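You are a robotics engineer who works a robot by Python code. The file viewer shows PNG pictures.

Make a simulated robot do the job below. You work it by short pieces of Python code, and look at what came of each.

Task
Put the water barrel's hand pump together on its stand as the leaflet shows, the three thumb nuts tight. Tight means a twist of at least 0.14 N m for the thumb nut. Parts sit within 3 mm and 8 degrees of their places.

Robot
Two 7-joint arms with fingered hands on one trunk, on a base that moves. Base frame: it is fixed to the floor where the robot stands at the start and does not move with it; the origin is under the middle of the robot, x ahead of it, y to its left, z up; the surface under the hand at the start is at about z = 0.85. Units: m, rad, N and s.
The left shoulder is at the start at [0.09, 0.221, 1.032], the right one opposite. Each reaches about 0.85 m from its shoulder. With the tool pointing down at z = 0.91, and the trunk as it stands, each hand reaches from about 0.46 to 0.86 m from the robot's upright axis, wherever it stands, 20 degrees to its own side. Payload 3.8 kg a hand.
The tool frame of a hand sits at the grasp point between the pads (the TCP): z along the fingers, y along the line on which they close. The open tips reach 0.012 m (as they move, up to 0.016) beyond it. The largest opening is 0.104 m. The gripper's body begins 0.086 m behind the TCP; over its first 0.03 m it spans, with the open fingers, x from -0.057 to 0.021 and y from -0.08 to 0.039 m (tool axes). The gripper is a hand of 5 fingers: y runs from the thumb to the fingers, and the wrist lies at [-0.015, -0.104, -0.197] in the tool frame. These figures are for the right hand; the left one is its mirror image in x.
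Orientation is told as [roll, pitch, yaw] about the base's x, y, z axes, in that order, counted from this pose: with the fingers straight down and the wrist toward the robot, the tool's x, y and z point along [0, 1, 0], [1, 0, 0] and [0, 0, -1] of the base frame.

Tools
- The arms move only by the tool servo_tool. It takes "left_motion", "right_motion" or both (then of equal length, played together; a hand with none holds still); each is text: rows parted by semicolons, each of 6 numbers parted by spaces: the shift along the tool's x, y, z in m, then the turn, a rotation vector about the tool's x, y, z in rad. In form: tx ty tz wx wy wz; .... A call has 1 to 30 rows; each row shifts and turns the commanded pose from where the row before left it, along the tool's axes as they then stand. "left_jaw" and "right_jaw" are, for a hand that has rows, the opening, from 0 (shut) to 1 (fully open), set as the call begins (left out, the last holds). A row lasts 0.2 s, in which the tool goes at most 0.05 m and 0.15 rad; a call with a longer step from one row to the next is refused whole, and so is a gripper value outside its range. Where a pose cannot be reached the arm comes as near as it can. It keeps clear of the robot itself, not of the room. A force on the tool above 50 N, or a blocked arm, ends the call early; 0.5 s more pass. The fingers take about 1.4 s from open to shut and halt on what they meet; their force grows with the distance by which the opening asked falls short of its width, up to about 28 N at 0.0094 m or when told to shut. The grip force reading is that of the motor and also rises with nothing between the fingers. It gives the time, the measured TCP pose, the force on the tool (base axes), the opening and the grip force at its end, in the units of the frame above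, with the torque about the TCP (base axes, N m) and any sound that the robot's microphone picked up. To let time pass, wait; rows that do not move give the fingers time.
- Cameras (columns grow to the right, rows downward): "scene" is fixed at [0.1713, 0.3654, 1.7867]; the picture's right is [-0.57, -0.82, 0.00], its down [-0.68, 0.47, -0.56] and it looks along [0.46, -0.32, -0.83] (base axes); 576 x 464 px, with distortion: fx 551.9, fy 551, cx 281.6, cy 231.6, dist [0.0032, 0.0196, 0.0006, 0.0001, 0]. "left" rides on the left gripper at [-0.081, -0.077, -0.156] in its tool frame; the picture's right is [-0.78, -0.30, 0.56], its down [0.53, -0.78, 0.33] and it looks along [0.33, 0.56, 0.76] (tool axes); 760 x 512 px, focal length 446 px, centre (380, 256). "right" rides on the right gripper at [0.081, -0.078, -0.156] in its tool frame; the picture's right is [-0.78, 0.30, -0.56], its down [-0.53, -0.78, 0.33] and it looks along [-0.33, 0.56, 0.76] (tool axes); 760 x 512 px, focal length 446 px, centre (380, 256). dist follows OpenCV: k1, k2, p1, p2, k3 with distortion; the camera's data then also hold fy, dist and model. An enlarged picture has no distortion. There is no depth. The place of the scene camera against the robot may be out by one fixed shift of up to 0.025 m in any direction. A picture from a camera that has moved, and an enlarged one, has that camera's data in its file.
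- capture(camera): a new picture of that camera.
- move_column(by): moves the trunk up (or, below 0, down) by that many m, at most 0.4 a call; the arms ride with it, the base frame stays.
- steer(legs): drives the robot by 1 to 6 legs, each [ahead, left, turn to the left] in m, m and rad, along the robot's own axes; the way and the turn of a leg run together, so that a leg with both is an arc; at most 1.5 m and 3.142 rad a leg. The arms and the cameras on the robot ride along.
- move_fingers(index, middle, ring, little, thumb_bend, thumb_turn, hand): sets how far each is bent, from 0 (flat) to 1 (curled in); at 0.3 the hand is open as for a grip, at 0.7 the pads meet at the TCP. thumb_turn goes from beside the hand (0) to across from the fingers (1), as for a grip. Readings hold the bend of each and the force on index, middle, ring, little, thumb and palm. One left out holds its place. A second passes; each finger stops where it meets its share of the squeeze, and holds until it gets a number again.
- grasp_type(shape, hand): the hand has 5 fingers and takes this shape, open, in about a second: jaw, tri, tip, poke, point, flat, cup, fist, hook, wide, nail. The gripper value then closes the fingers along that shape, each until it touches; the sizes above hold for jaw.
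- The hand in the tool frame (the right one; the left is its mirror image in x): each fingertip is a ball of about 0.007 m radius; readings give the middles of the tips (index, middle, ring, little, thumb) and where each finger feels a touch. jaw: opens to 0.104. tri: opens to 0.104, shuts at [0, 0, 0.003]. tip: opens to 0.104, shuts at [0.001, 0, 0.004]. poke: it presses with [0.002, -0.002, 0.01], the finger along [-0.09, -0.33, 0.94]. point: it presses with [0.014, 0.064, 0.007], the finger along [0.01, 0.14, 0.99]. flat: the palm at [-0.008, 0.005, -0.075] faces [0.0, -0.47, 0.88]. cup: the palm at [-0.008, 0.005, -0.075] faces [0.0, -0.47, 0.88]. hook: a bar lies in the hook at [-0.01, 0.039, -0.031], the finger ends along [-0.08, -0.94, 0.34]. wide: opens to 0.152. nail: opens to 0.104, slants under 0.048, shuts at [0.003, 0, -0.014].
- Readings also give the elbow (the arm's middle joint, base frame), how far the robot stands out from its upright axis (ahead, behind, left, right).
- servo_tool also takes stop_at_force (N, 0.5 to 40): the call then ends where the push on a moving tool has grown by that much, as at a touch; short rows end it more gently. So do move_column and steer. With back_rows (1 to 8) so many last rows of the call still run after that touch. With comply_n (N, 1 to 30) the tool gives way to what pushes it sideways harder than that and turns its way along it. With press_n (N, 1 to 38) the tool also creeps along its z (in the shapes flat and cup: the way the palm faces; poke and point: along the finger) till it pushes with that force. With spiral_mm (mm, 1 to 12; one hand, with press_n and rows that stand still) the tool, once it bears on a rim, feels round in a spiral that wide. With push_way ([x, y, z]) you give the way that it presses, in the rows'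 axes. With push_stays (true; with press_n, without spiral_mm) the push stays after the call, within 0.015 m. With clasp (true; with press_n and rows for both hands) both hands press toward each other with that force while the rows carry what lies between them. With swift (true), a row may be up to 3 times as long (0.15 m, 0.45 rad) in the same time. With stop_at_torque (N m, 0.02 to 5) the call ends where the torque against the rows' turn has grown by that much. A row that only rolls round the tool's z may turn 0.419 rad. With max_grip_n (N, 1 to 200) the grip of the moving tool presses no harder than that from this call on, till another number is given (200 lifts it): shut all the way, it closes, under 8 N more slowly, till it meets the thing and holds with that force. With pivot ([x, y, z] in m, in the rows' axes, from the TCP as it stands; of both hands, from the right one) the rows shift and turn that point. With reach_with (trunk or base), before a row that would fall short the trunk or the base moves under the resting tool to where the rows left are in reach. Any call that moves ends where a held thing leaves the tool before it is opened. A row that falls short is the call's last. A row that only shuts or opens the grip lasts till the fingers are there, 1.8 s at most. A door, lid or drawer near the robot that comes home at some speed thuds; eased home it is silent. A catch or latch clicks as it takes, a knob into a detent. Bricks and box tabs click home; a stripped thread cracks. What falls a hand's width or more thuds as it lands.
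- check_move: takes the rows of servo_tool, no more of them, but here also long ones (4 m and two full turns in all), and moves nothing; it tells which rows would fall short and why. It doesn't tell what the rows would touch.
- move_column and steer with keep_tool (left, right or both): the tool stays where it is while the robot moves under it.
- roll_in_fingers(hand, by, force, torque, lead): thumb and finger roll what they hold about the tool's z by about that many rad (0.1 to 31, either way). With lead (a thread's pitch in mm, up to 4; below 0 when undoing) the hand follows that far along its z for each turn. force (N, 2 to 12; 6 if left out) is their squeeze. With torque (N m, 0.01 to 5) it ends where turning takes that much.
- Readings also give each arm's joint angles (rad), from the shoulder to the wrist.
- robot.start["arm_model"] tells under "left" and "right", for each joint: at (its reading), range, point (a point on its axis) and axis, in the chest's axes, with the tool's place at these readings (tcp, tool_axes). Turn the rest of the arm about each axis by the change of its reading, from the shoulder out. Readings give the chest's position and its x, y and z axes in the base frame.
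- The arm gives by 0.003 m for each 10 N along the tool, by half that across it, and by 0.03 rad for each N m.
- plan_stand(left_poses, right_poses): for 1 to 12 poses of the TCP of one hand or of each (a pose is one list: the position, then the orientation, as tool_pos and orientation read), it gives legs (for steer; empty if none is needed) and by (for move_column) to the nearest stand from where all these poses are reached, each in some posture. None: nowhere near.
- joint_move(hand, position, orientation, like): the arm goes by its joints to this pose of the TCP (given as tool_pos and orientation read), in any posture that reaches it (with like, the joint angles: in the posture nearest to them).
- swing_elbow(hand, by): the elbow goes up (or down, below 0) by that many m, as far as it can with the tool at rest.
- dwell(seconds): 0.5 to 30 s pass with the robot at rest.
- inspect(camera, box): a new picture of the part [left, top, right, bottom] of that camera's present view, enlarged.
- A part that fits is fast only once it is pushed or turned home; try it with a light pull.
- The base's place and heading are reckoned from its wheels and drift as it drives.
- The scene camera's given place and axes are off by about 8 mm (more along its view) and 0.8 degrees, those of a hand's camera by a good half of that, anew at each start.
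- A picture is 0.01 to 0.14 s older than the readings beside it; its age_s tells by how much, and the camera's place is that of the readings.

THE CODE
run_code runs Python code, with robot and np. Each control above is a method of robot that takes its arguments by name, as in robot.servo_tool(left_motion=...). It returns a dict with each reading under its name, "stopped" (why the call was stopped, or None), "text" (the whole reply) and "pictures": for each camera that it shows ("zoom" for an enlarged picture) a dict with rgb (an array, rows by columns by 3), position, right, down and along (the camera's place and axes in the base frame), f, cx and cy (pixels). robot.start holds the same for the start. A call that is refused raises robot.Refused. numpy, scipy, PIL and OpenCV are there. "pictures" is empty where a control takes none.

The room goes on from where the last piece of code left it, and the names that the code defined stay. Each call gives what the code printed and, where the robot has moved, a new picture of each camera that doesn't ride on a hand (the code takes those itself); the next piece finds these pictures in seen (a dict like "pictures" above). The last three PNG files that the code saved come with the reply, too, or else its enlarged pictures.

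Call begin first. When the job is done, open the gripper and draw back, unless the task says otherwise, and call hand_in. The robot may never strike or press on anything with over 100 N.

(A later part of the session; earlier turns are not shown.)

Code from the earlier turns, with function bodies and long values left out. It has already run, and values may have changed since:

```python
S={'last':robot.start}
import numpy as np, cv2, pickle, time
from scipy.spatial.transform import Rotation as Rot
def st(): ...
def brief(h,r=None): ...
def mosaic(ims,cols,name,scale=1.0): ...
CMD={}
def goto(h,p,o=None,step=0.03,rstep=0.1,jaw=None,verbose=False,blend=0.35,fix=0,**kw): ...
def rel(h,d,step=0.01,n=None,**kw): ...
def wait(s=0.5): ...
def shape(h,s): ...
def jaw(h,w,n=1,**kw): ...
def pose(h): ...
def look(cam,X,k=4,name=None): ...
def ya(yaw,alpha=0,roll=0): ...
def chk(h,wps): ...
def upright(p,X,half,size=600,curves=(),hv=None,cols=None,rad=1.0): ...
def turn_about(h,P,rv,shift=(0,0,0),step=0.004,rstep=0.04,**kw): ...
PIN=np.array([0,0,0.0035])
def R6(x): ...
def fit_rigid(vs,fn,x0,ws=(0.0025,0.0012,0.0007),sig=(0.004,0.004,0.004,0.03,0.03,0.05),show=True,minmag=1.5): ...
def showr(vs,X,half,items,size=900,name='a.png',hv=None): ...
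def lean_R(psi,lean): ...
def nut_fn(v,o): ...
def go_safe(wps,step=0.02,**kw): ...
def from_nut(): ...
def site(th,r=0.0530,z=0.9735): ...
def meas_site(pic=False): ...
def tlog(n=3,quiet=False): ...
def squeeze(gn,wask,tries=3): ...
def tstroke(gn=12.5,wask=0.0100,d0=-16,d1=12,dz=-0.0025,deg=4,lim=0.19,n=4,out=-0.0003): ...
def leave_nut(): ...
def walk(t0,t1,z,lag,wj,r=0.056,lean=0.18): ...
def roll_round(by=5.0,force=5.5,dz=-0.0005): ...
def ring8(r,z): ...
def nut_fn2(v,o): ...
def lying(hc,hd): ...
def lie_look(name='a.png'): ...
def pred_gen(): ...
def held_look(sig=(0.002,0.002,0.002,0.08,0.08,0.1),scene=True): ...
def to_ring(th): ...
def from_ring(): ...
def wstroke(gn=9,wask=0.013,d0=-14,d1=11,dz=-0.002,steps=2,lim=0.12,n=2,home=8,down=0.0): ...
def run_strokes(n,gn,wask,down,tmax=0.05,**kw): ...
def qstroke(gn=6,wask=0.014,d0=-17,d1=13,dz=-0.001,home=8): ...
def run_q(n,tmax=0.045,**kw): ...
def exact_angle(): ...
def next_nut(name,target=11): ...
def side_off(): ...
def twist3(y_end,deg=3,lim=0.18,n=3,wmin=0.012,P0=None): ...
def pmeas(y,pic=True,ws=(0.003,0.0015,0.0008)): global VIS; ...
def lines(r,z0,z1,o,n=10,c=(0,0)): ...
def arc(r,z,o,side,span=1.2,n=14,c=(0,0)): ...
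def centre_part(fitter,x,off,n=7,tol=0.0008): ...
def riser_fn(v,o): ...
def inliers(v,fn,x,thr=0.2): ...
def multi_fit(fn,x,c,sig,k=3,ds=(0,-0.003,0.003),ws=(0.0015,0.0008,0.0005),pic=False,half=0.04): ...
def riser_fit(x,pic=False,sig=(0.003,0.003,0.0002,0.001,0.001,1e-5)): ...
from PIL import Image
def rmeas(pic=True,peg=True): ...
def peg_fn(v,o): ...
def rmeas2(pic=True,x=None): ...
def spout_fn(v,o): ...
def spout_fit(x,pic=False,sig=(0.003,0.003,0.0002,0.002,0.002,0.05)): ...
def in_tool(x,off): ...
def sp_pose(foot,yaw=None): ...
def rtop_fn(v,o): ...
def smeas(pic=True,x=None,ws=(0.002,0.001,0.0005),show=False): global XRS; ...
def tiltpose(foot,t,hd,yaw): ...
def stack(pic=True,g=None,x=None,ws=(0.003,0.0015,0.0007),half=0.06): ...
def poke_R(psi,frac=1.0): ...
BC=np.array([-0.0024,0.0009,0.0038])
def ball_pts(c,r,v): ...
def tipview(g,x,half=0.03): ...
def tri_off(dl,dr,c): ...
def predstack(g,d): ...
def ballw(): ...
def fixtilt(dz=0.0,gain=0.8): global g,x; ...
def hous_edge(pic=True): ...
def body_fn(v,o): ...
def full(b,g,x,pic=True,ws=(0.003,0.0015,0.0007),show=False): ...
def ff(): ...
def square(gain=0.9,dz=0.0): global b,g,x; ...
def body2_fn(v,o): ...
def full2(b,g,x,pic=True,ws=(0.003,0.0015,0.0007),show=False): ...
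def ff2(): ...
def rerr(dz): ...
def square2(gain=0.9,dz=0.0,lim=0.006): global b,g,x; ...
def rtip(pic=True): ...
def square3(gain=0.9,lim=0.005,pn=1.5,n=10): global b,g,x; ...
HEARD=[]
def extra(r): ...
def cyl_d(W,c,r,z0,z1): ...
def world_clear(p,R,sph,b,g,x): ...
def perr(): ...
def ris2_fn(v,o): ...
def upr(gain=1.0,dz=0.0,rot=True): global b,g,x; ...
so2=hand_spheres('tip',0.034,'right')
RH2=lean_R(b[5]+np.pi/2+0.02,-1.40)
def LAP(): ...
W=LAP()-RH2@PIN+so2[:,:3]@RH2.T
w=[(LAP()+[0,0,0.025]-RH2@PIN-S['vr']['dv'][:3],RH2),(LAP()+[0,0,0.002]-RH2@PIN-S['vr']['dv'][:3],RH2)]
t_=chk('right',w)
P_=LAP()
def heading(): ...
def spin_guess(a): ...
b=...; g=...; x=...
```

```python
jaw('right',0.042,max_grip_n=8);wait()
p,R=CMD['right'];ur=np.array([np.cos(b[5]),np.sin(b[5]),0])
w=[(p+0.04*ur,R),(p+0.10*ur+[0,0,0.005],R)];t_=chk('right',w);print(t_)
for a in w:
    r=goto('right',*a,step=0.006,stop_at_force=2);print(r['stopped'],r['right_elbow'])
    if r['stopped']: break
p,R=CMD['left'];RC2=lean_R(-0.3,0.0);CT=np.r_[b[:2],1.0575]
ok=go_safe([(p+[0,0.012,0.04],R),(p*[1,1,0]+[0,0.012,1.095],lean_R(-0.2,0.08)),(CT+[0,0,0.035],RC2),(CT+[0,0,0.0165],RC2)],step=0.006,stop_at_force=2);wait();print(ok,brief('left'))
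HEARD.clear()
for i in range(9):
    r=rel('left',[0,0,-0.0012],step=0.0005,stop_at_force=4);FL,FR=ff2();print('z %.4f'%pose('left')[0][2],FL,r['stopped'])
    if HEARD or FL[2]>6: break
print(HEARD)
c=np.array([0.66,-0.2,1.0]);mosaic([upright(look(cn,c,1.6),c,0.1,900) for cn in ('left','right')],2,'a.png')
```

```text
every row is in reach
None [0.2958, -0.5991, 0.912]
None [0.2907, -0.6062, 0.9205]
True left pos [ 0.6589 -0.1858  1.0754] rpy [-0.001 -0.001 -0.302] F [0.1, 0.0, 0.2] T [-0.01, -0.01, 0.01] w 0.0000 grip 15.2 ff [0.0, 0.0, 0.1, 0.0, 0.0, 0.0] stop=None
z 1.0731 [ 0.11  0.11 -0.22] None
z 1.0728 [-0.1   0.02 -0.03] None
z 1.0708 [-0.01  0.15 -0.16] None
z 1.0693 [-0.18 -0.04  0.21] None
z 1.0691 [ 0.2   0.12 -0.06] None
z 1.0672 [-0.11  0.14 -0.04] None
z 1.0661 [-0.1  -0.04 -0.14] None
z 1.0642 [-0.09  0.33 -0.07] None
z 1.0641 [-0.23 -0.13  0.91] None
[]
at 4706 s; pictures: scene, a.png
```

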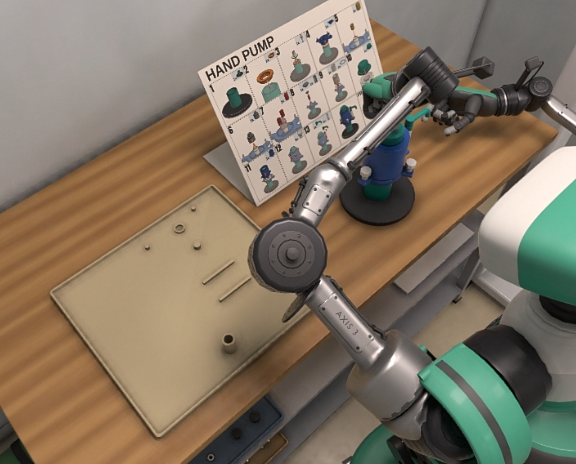

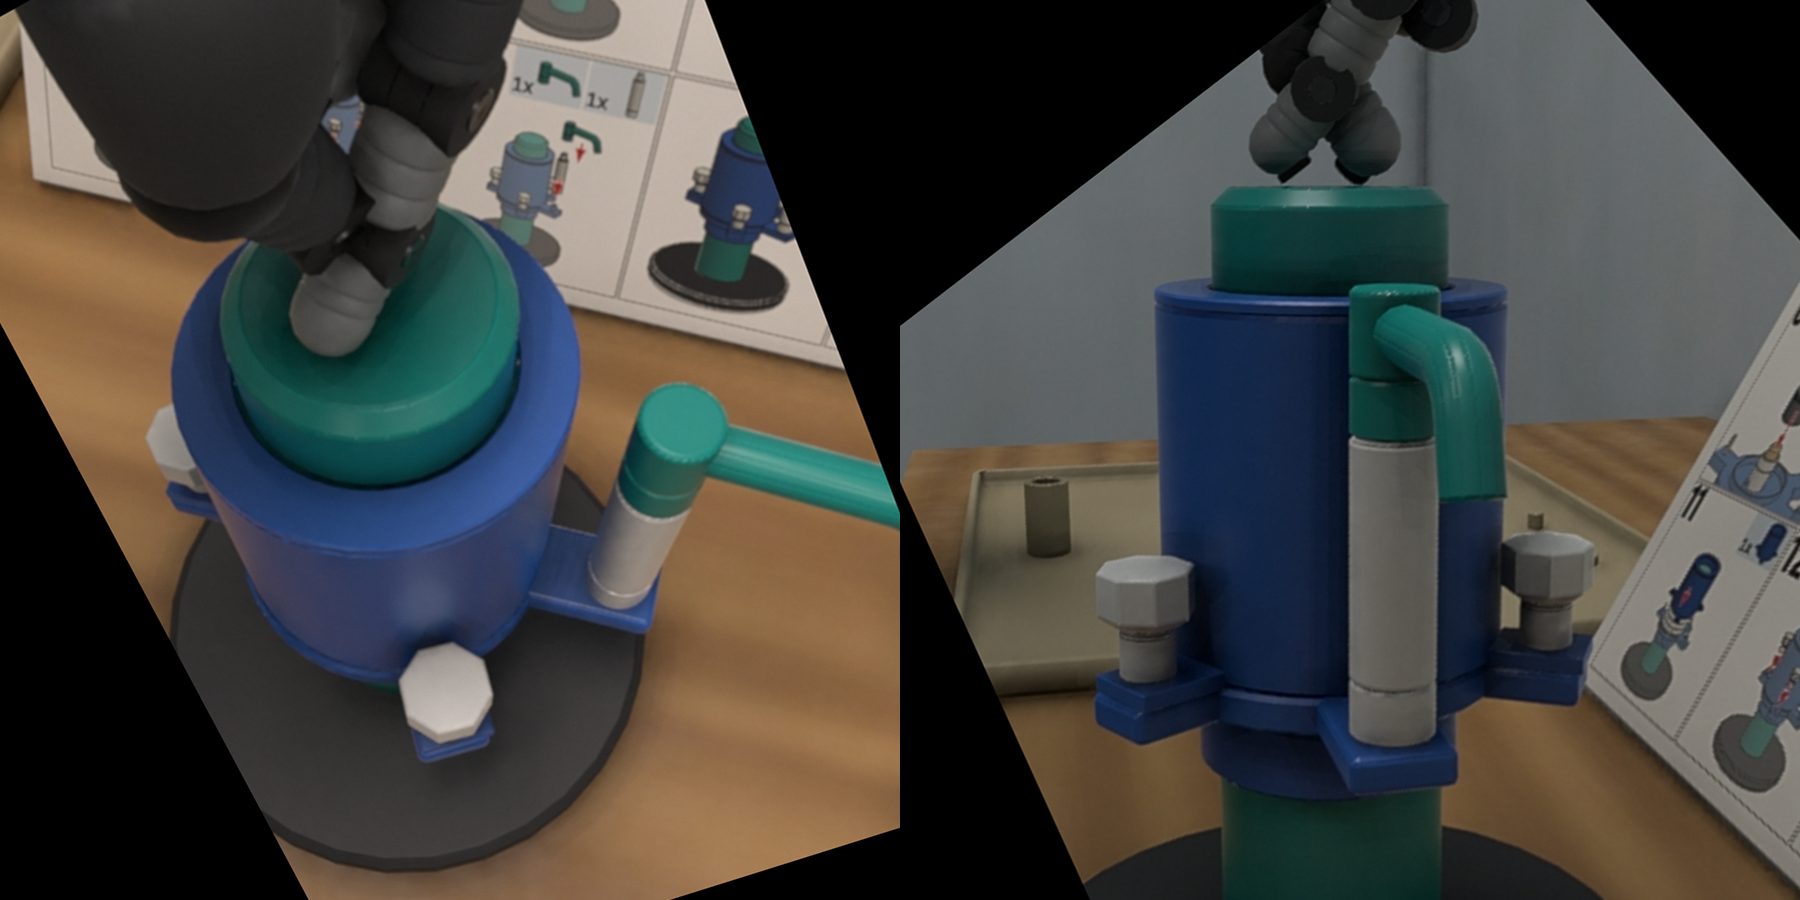

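```python
r=rel('left',[0,0,0.03],step=0.004);jaw('left',0.03,max_grip_n=200);shape('left','poke');wait()
R=ya(-0.5);f_=np.array([0.06,-np.sin(0.56),np.cos(0.56)]);f_/=np.linalg.norm(f_);a=R@f_;ax=np.cross(a,[0,0,-1.]);RPL=Rot.from_rotvec(ax/np.linalg.norm(ax)*np.arcsin(np.linalg.norm(ax))).as_matrix()@R
ok=go_safe([(CT+[0,0,0.035]-RPL@BC,RPL),(CT+[0,0,0.011]-RPL@BC,RPL)],step=0.004,rstep=0.06,stop_at_force=1.5);wait();print(ok,brief('left'))
HEARD.clear()
if ok:
  for i in range(10):
    r=rel('left',[0,0,-0.0011],step=0.0005,stop_at_force=4);r2=wait(0.8);FL=r2['left_mean force'];print('z %.4f'%pose('left')[0][2],FL,r2['left_finger forces'],r2['left_fingertips'][0],r['stopped'])
    if HEARD or FL[2]>6: break
print(HEARD)
c=np.array([0.66,-0.2,1.0]);mosaic([upright(look(cn,c,1.6),c,0.1,900) for cn in ('left','right')],2,'a.png')
```

```text
True left pos [ 0.6565 -0.1822  1.0726] rpy [-0.07  -0.562 -0.482] F [-0.6, -0.7, 0.0] T [-0.03, 0.01, 0.01] w 0.0000 grip 0.0 ff [0.1, 0.0, 0.0, 0.0, 0.0, 0.0] stop=None
z 1.0701 [-0.19, 0.14, -0.18] [0.0, 0.0, 0.0, 0.0, 0.1, 0.0] [-0.0022, 0.0005, 0.0037] None
z 1.0682 [0.13, 0.23, -0.05] [0.1, 0.0, 0.0, 0.0, 0.0, 0.0] [-0.0022, 0.0005, 0.0037] None
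z 1.0669 [-0.13, -0.26, -0.27] [0.0, 0.1, 0.1, 0.1, 0.0, 0.1] [-0.0022, 0.0005, 0.0037] None
z 1.0669 [0.31, -0.04, 0.07] [0.0, 0.0, 0.0, 0.0, 0.1, 0.0] [-0.0022, 0.0005, 0.0037] None
z 1.0662 [-0.31, -0.01, 0.01] [0.1, 0.0, 0.1, 0.0, 0.0, 0.0] [-0.0022, 0.0005, 0.0037] None
z 1.0655 [-0.14, 0.11, -0.02] [0.2, 0.0, 0.0, 0.0, 0.0, 0.0] [-0.0022, 0.0005, 0.0037] None
z 1.0647 [-0.07, -0.03, 1.31] [1.5, 0.1, 0.0, 0.0, 0.0, 0.0] [-0.0021, -0.0013, 0.0031] None
z 1.0641 [-0.2, 0.15, 2.89] [3.0, 0.0, 0.0, 0.0, 0.0, 0.1] [-0.0023, 0.0014, 0.0029] None
z 1.0643 [0.52, -0.12, 2.96] [4.0, 0.0, 0.1, 0.0, 0.0, 0.1] [-0.0024, -0.0014, 0.0029] None
z 1.0658 [1.27, -0.35, 5.32] [4.3, 0.0, 0.1, 0.1, 0.0, 0.0] [-0.0028, -0.0067, 0.0004] stopped in row 3 (left hand): the force on the tool changed by as much as was asked; the commanded pose now lies on the row's line, as far along as the tool got
[]
at 4734 s; pictures: scene, a.png
```

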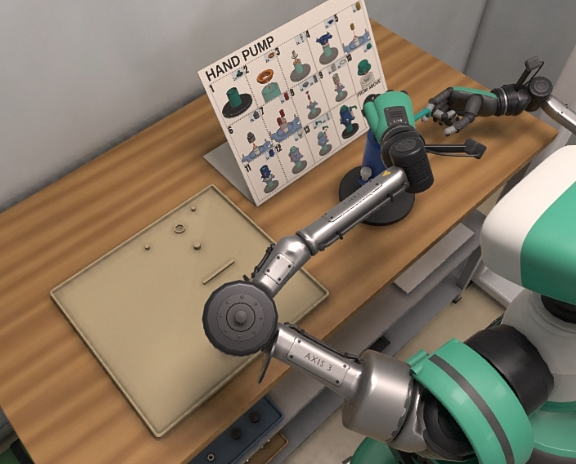

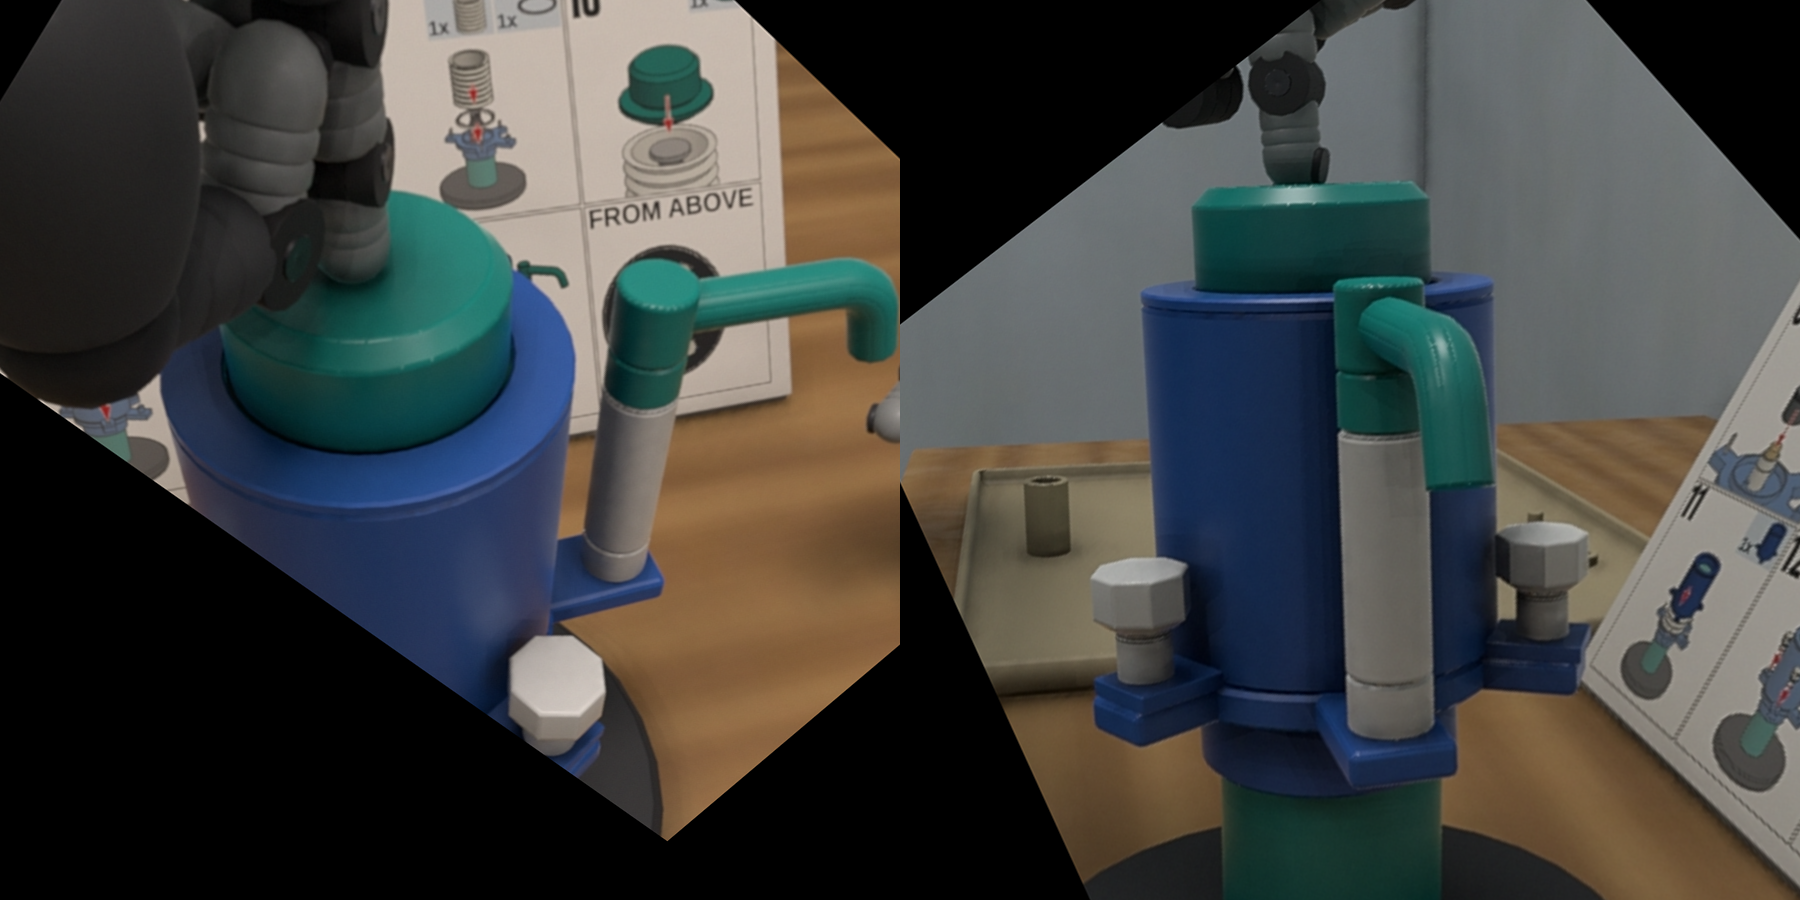

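```python
r=rel('left',[0.001,0,0.004],step=0.0006);r=rel('left',[0,0,0.04],step=0.006);wait(1.0);print(brief('left'),HEARD)
shape('left','tip');jaw('left',0.034,max_grip_n=10)
ok=go_safe([([0.66,-0.10,1.10],lean_R(-0.1,0.1)),(site(97,0.085,1.03),lean_R(0.12,0.14))],step=0.012);wait();print(ok,brief('left'))
b,g,x=full2(b,g,x,pic=True);print('heading',heading())
c=np.array([0.658,-0.19,0.94]);mosaic([upright(look(cn,c,1.6),c,0.1,900) for cn in ('left','right')],2,'b.png')
```

```text
left pos [ 0.6559 -0.1812  1.1067] rpy [-0.069 -0.56  -0.482] F [-0.2, -1.4, -0.3] T [-0.03, -0.03, 0.03] w 0.0000 grip 0.1 ff [0.1, 0.0, 0.1, 0.1, 0.0, 0.1] stop=None []
True left pos [ 0.6475 -0.1038  1.0303] rpy [-0.137 -0.001  0.111] F [0.2, -0.4, -0.6] T [-0.01, 0.0, 0.03] w 0.0348 grip 0.0 ff [0.0, 0.0, 0.1, 0.1, 0.0, 0.0] stop=None
body [ 0.6552 -0.1845  0.9507  0.0011  0.0316] yaw -81.4 | riser [ 0.6645 -0.2439  0.9511  0.0074  0.0089] | spout [ 0.6645 -0.2436  1.0121  0.0131 -0.    ] yaw -86.8 | rel tilt [ 0.006 -0.023] inl [40, 30, 31, 11, 28, 27]
heading -81.14090212165279
at 4746 s; pictures: scene, a.png, b.png
```

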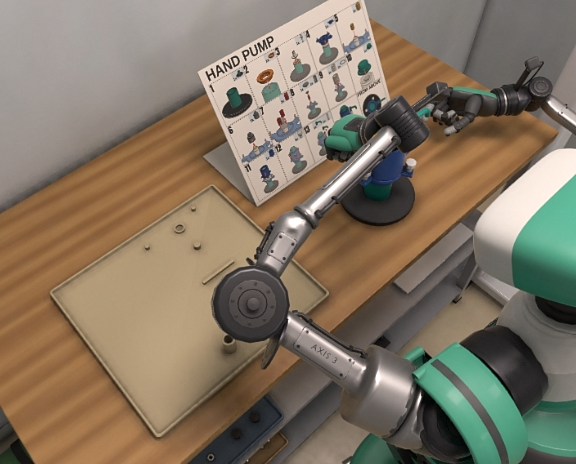

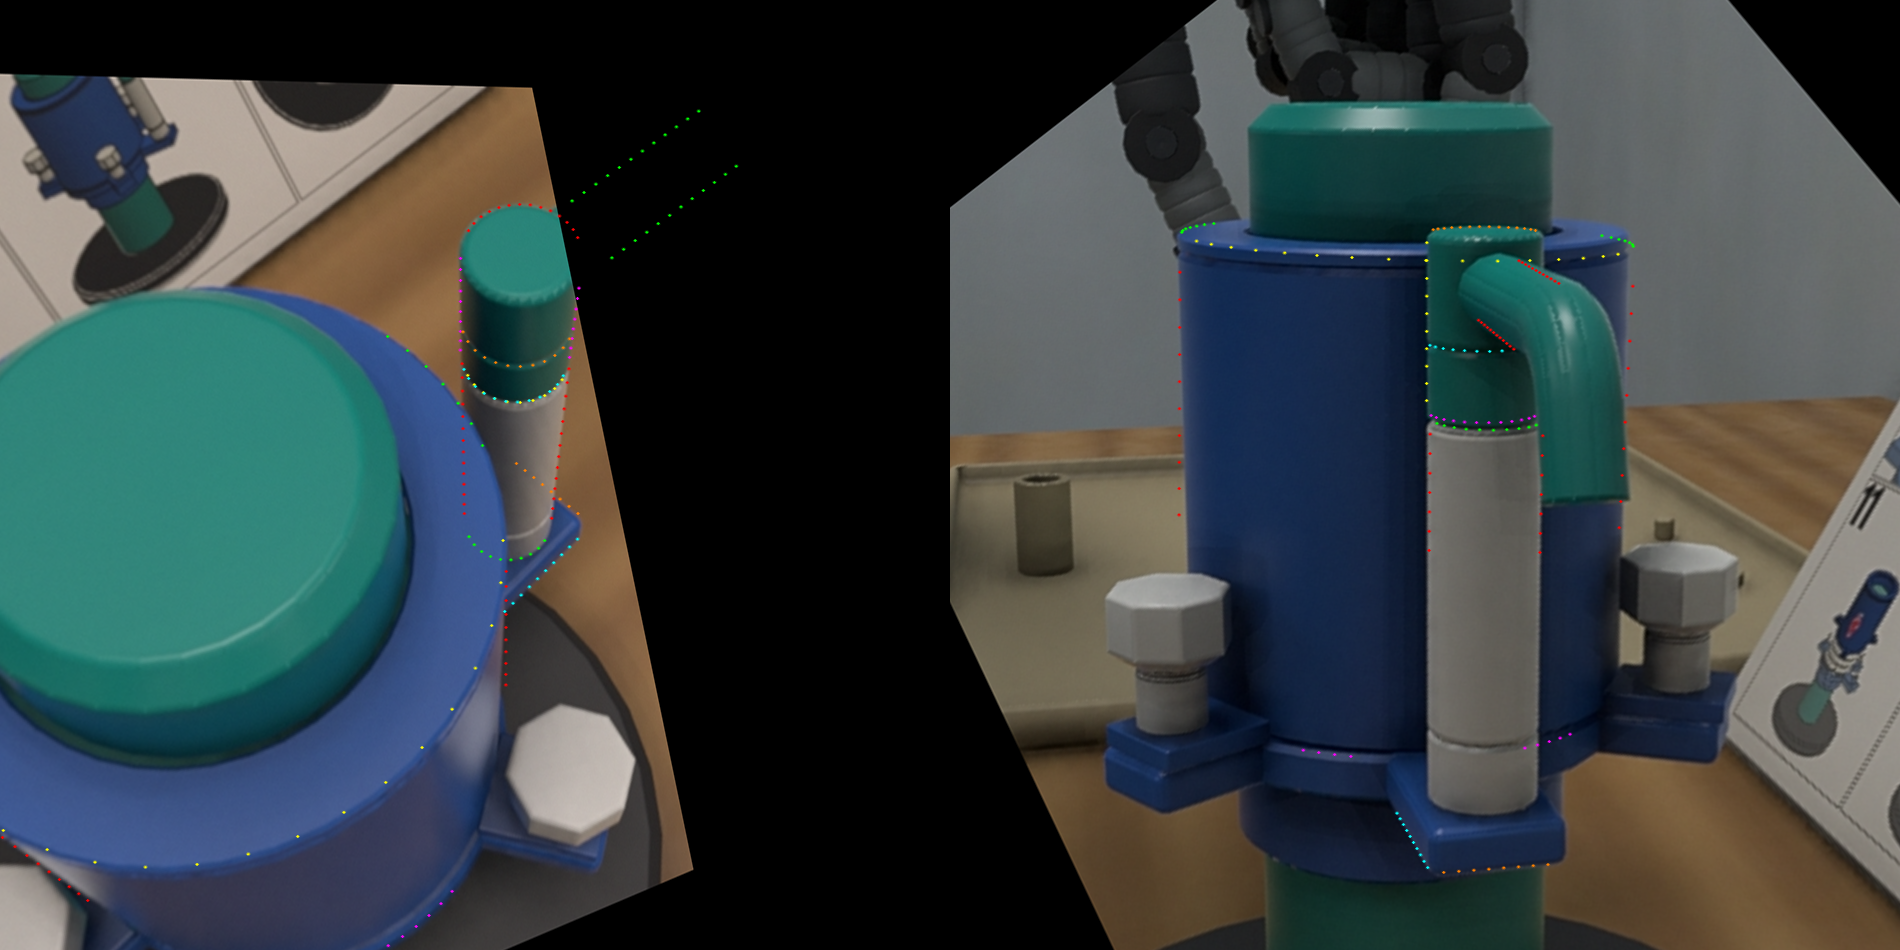

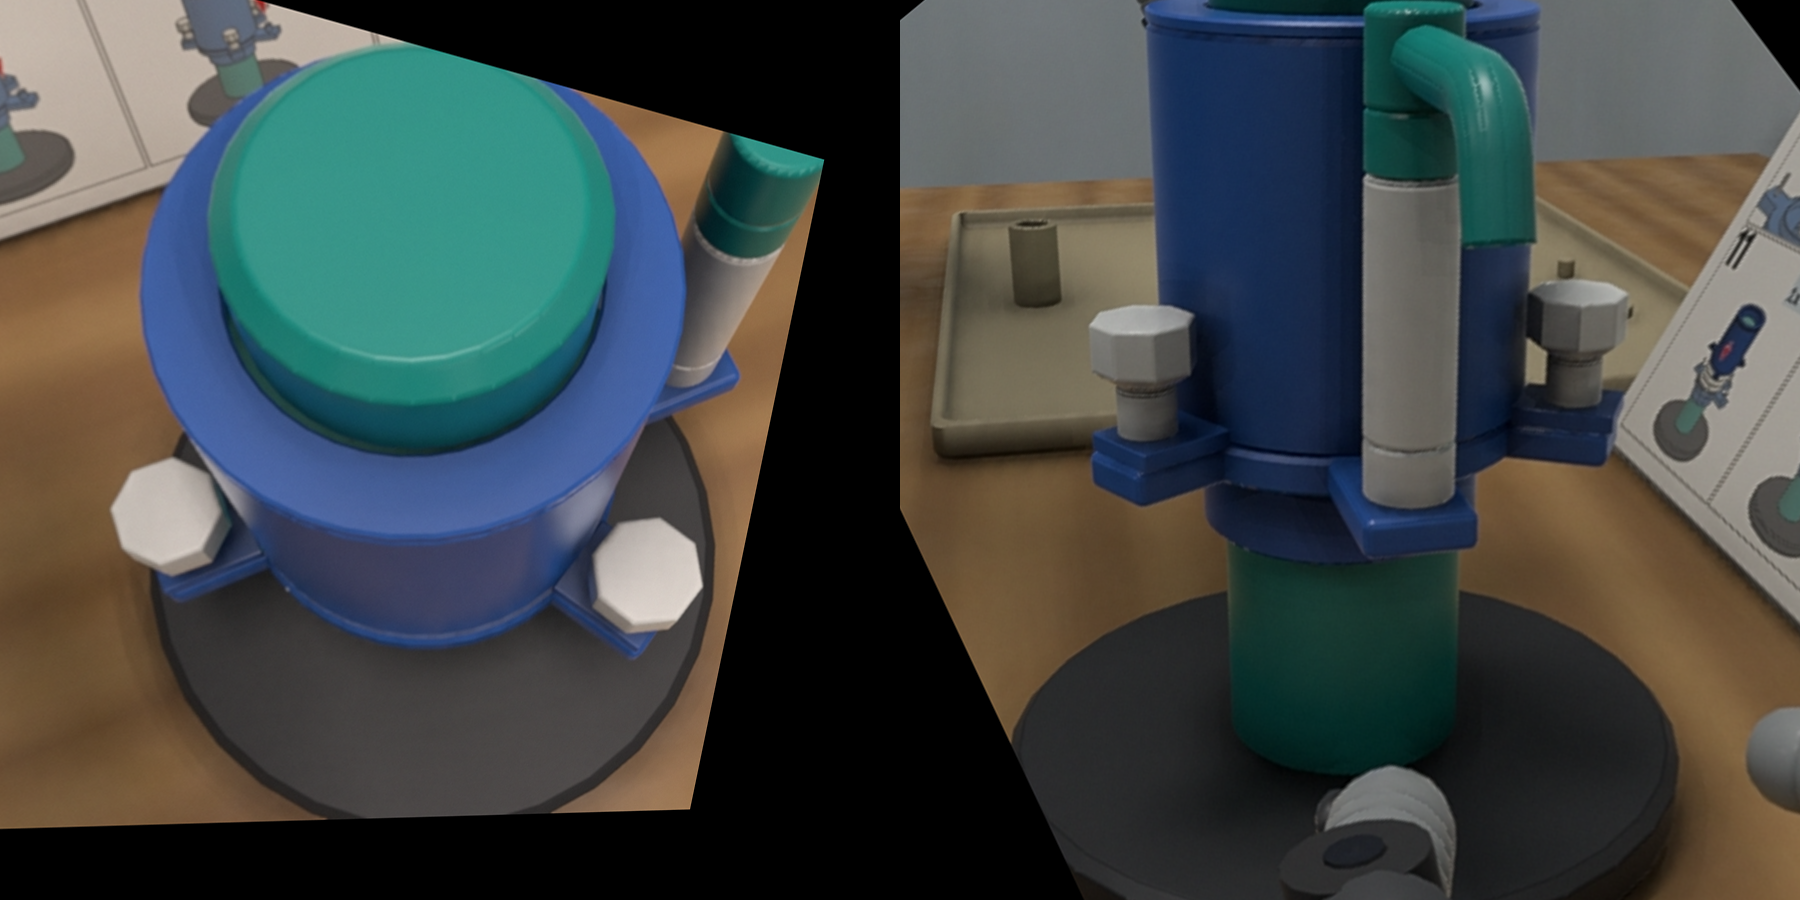

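```python
VIS=None
X=pmeas(96.5,pic=False);print('heading of long arm %.1f'%(np.degrees(X[5])-180))
def fit_nut(v,c,yaws=np.arange(0,45,7.5)):
    best=(-1,None);dv=v['dv'].copy()
    for y in yaws:
        v['dv']=dv.copy()
        try: q=fit_rigid([v],nut_fn,np.r_[c,0.9547,0,0,np.radians(y)],ws=(0.002,0.001,0.0005),sig=(0.003,0.003,0.0002,0.002,0.002,0.15),show=False)
        except Exception as e: continue
        n=inliers(v,nut_fn,q)
        if n>best[0]: best=(n,q)
    return best
ims=[];Q_={}
for nm,k in (('A',0),('C',1)):
    a=X[5]+k*2*np.pi/3;c=X[:2]+0.0528*np.array([np.cos(a),np.sin(a)]);v=look('left',np.r_[c,0.975],6);v['dv']=np.zeros(6)
    n,q=fit_nut(v,c);Q_[nm]=q;showr([v],np.r_[c,0.972],0.02,[(nut_fn,q)],600,name='c.png');ims.append(np.array(Image.open('c.png')))
hd=np.degrees(np.arctan2(*(Q_['A'][:2]-Q_['C'][:2])[::-1]))+30;print('heading of A from the two nuts %.1f'%hd)
for nm,k in (('A',0),('C',1)): print(nm,np.round(Q_[nm][:2],4),'on pump %.1f'%((np.degrees(Q_[nm][5])-hd-120*k)%45))
mosaic(ims,2,'a.png')
```

```text
pump [ 0.6581 -0.1843  0.95   -0.0009 -0.0065] yaw 96.64
heading of long arm -83.4
<string>:18: RuntimeWarning: Mean of empty slice.
numpy/_core/_methods.py:136: RuntimeWarning: invalid value encountered in divide
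  ret = um.true_divide(
heading of A from the two nuts 96.7
A [ 0.6506 -0.1328] on pump 23.0
C [ 0.6148 -0.216 ] on pump 23.2
at 4746 s; pictures: c.png, a.png
```

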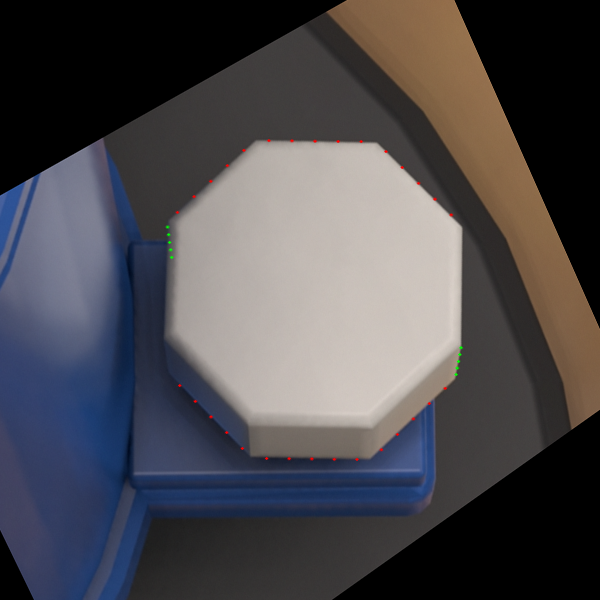

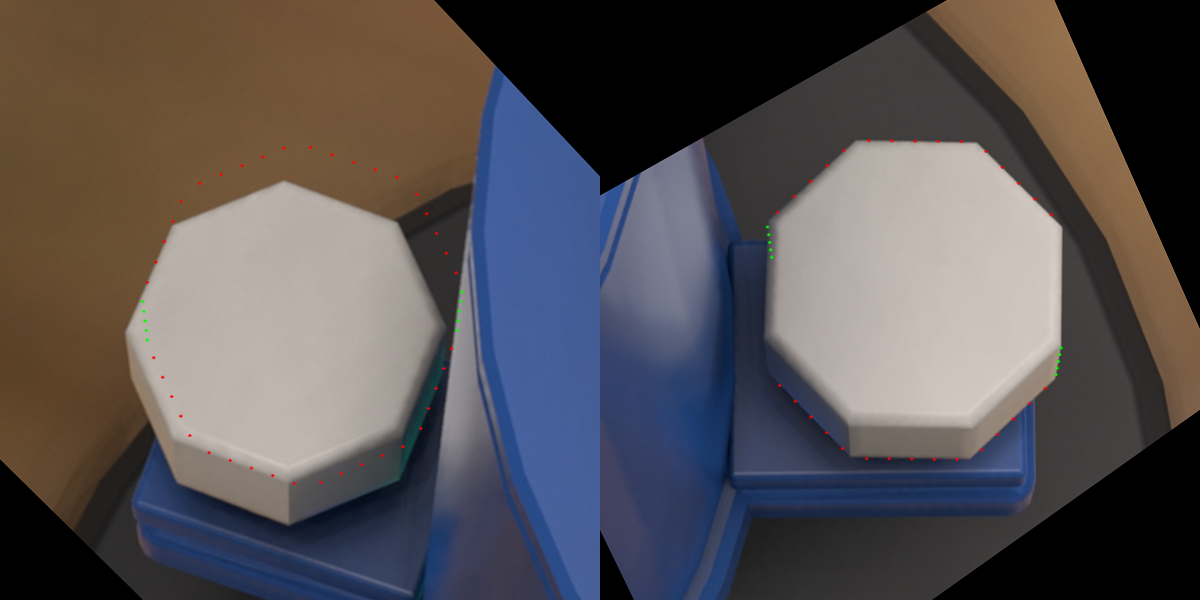

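```python
import inspect as _insp
r=robot.dwell(seconds=0.5)
print(r['text'][:2500])
from PIL import Image
a=robot.capture(camera='left')['pictures']['left']; Image.fromarray(a['rgb']).save('l.png')
b=robot.capture(camera='right')['pictures']['right']; Image.fromarray(b['rgb']).save('r.png')
```

```text
time_s: 4746.6
left_tool_pos: [0.6475, -0.1038, 1.0303]
left_orientation: [-0.137, -0.001, 0.111]
left_force: [-0.3, 0.9, 0.1]
left_mean force: [-0.19, -0.04, 0.07]
left_torque: [-0.01, -0.02, -0.03]
left_width: 0.0348
left_finger_force: 0.1
left_shape: tip
left_bend: [0.56, 0.93, 0.95, 0.96, 0.56, 1.0]
left_finger forces: [0.0, 0.0, 0.0, 0.1, 0.0, 0.0]
left_fingertips: [[0.0002, 0.0243, 0.0042], [0.0091, -0.0034, -0.0473], [0.0254, -0.0062, -0.0549], [0.0348, -0.0078, -0.0607], [0.0004, -0.0244, 0.0022]]
left_joint angles: [2.267, 0.595, -1.44, 1.932, 1.393, -1.593, 1.489]
left_elbow: [0.4592, 0.2378, 1.1455]
right_tool_pos: [0.6796, -0.3526, 0.9517]
right_orientation: [1.402, 0.001, 0.189]
right_force: [0.4, -0.4, 0.0]
right_mean force: [0.03, 0.08, 0.25]
right_torque: [0.0, 0.02, -0.01]
right_width: 0.0413
right_finger_force: 0.0
right_shape: tip
right_bend: [0.54, 0.93, 0.95, 0.96, 0.54, 1.0]
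right_finger forces: [0.1, 0.0, 0.1, 0.1, 0.0, 0.0]
right_fingertips: [[-0.0001, 0.0283, 0.0037], [-0.0072, -0.004, -0.0474], [-0.0249, -0.0074, -0.0548], [-0.0357, -0.0081, -0.0635], [-0.0003, -0.0294, 0.0031]]
right_joint angles: [0.583, 1.124, -0.185, 1.712, 2.424, -0.953, 0.236]
right_elbow: [0.2896, -0.6046, 0.922]
trunk travel left (down, up): [-0.129, 0.328]
robot x, y, heading: [0.1339, -0.1238, -0.004]
stands out: [0.602, 0.355, 0.422, 0.552]
chest position: [0.187, -0.1241, 1.046]
chest axes: [[0.9606, -0.0014, -0.2779], [0.0015, 1.0, 0.0001], [0.2779, -0.0005, 0.9606]]
at 4747 s; pictures: scene, l.png, r.png
```

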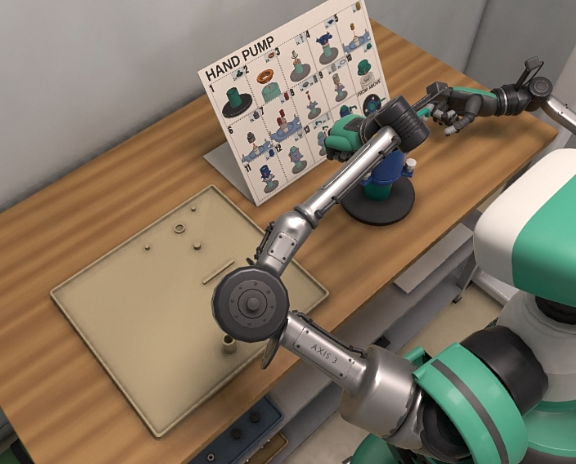

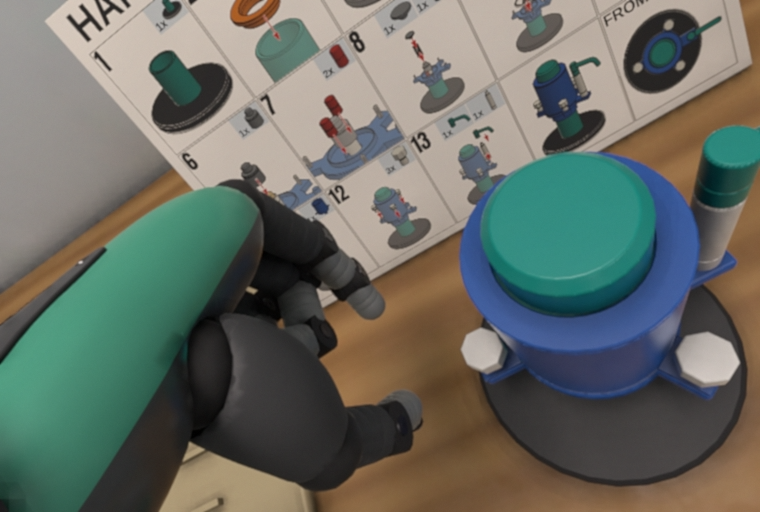

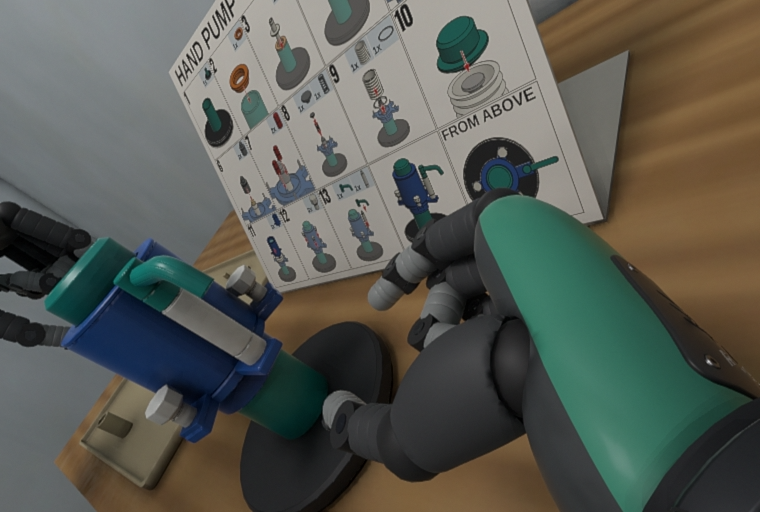

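```python
x=pmeas(96.5,pic=True)
print(np.round(x[:3],4),np.round(np.degrees(x[3:]),1))
ims=[]
res={}
for nm,th in (('A',np.degrees(x[5])),('C',np.degrees(x[5])+120)):
    R=R6(x)
    c=x[:3]+R@np.array([0.053*np.cos(np.radians(th)-x[5]),0.053*np.sin(np.radians(th)-x[5]),0])
    v=look('left',np.r_[c[:2],0.973],5); v['dv']=np.zeros(6)
    best=(-1,None)
    for dx in (-0.002,0,0.002):
        for dy in (-0.002,0,0.002):
            v['dv']=np.zeros(6)
            n,q=fit_nut(v,c[:2]+[dx,dy],yaws=np.arange(0,45,11.25))
            if n>best[0]: best=(n,q,v['dv'].copy())
    n,q,dv=best; v['dv']=dv
    print(nm,'th',round(th,1),'inl',n,np.round(q[:3],4),'yaw',round(np.degrees(q[5])%45,1),'on pump',round((np.degrees(q[5])-th)%45,1))
    res[nm]=(v,q)
    showr([v],np.r_[c[:2],0.968],0.03,[(nut_fn,q)],600,nm+'.png')
```

```text
r 0 bot:0.16(15) sil:0.19(27) tab1:0.15(29) tab2:0.38(30) capb:0.13(16) stud1:0.40(10) stud2:0.39(4)
l 0 bot:0.05(20) sil:0.05(28) tab0:0.47(7) tab1:0.56(13) capb:0.63(15) hole:0.12(16) captop:0.30(12) stud0:0.52(4)
right dv [ 1.3 -0.2 -1.1 -0.2  1.3  2.3]
left dv [-0.4 -0.9 -0.6  0.3 -0.3 -0.7]
pump [ 0.6581 -0.1843  0.95   -0.0009 -0.0064] yaw 96.88
[ 0.6581 -0.1843  0.95  ] [-0.  -0.4 96.9]
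A th 96.9 inl 44 [ 0.6478 -0.1331  0.9547] yaw 29.0 on pump 22.1
C th 216.9 inl 38 [ 0.6148 -0.216   0.9547] yaw 14.9 on pump 23.0
at 4747 s; pictures: a.png, A.png, C.png
```

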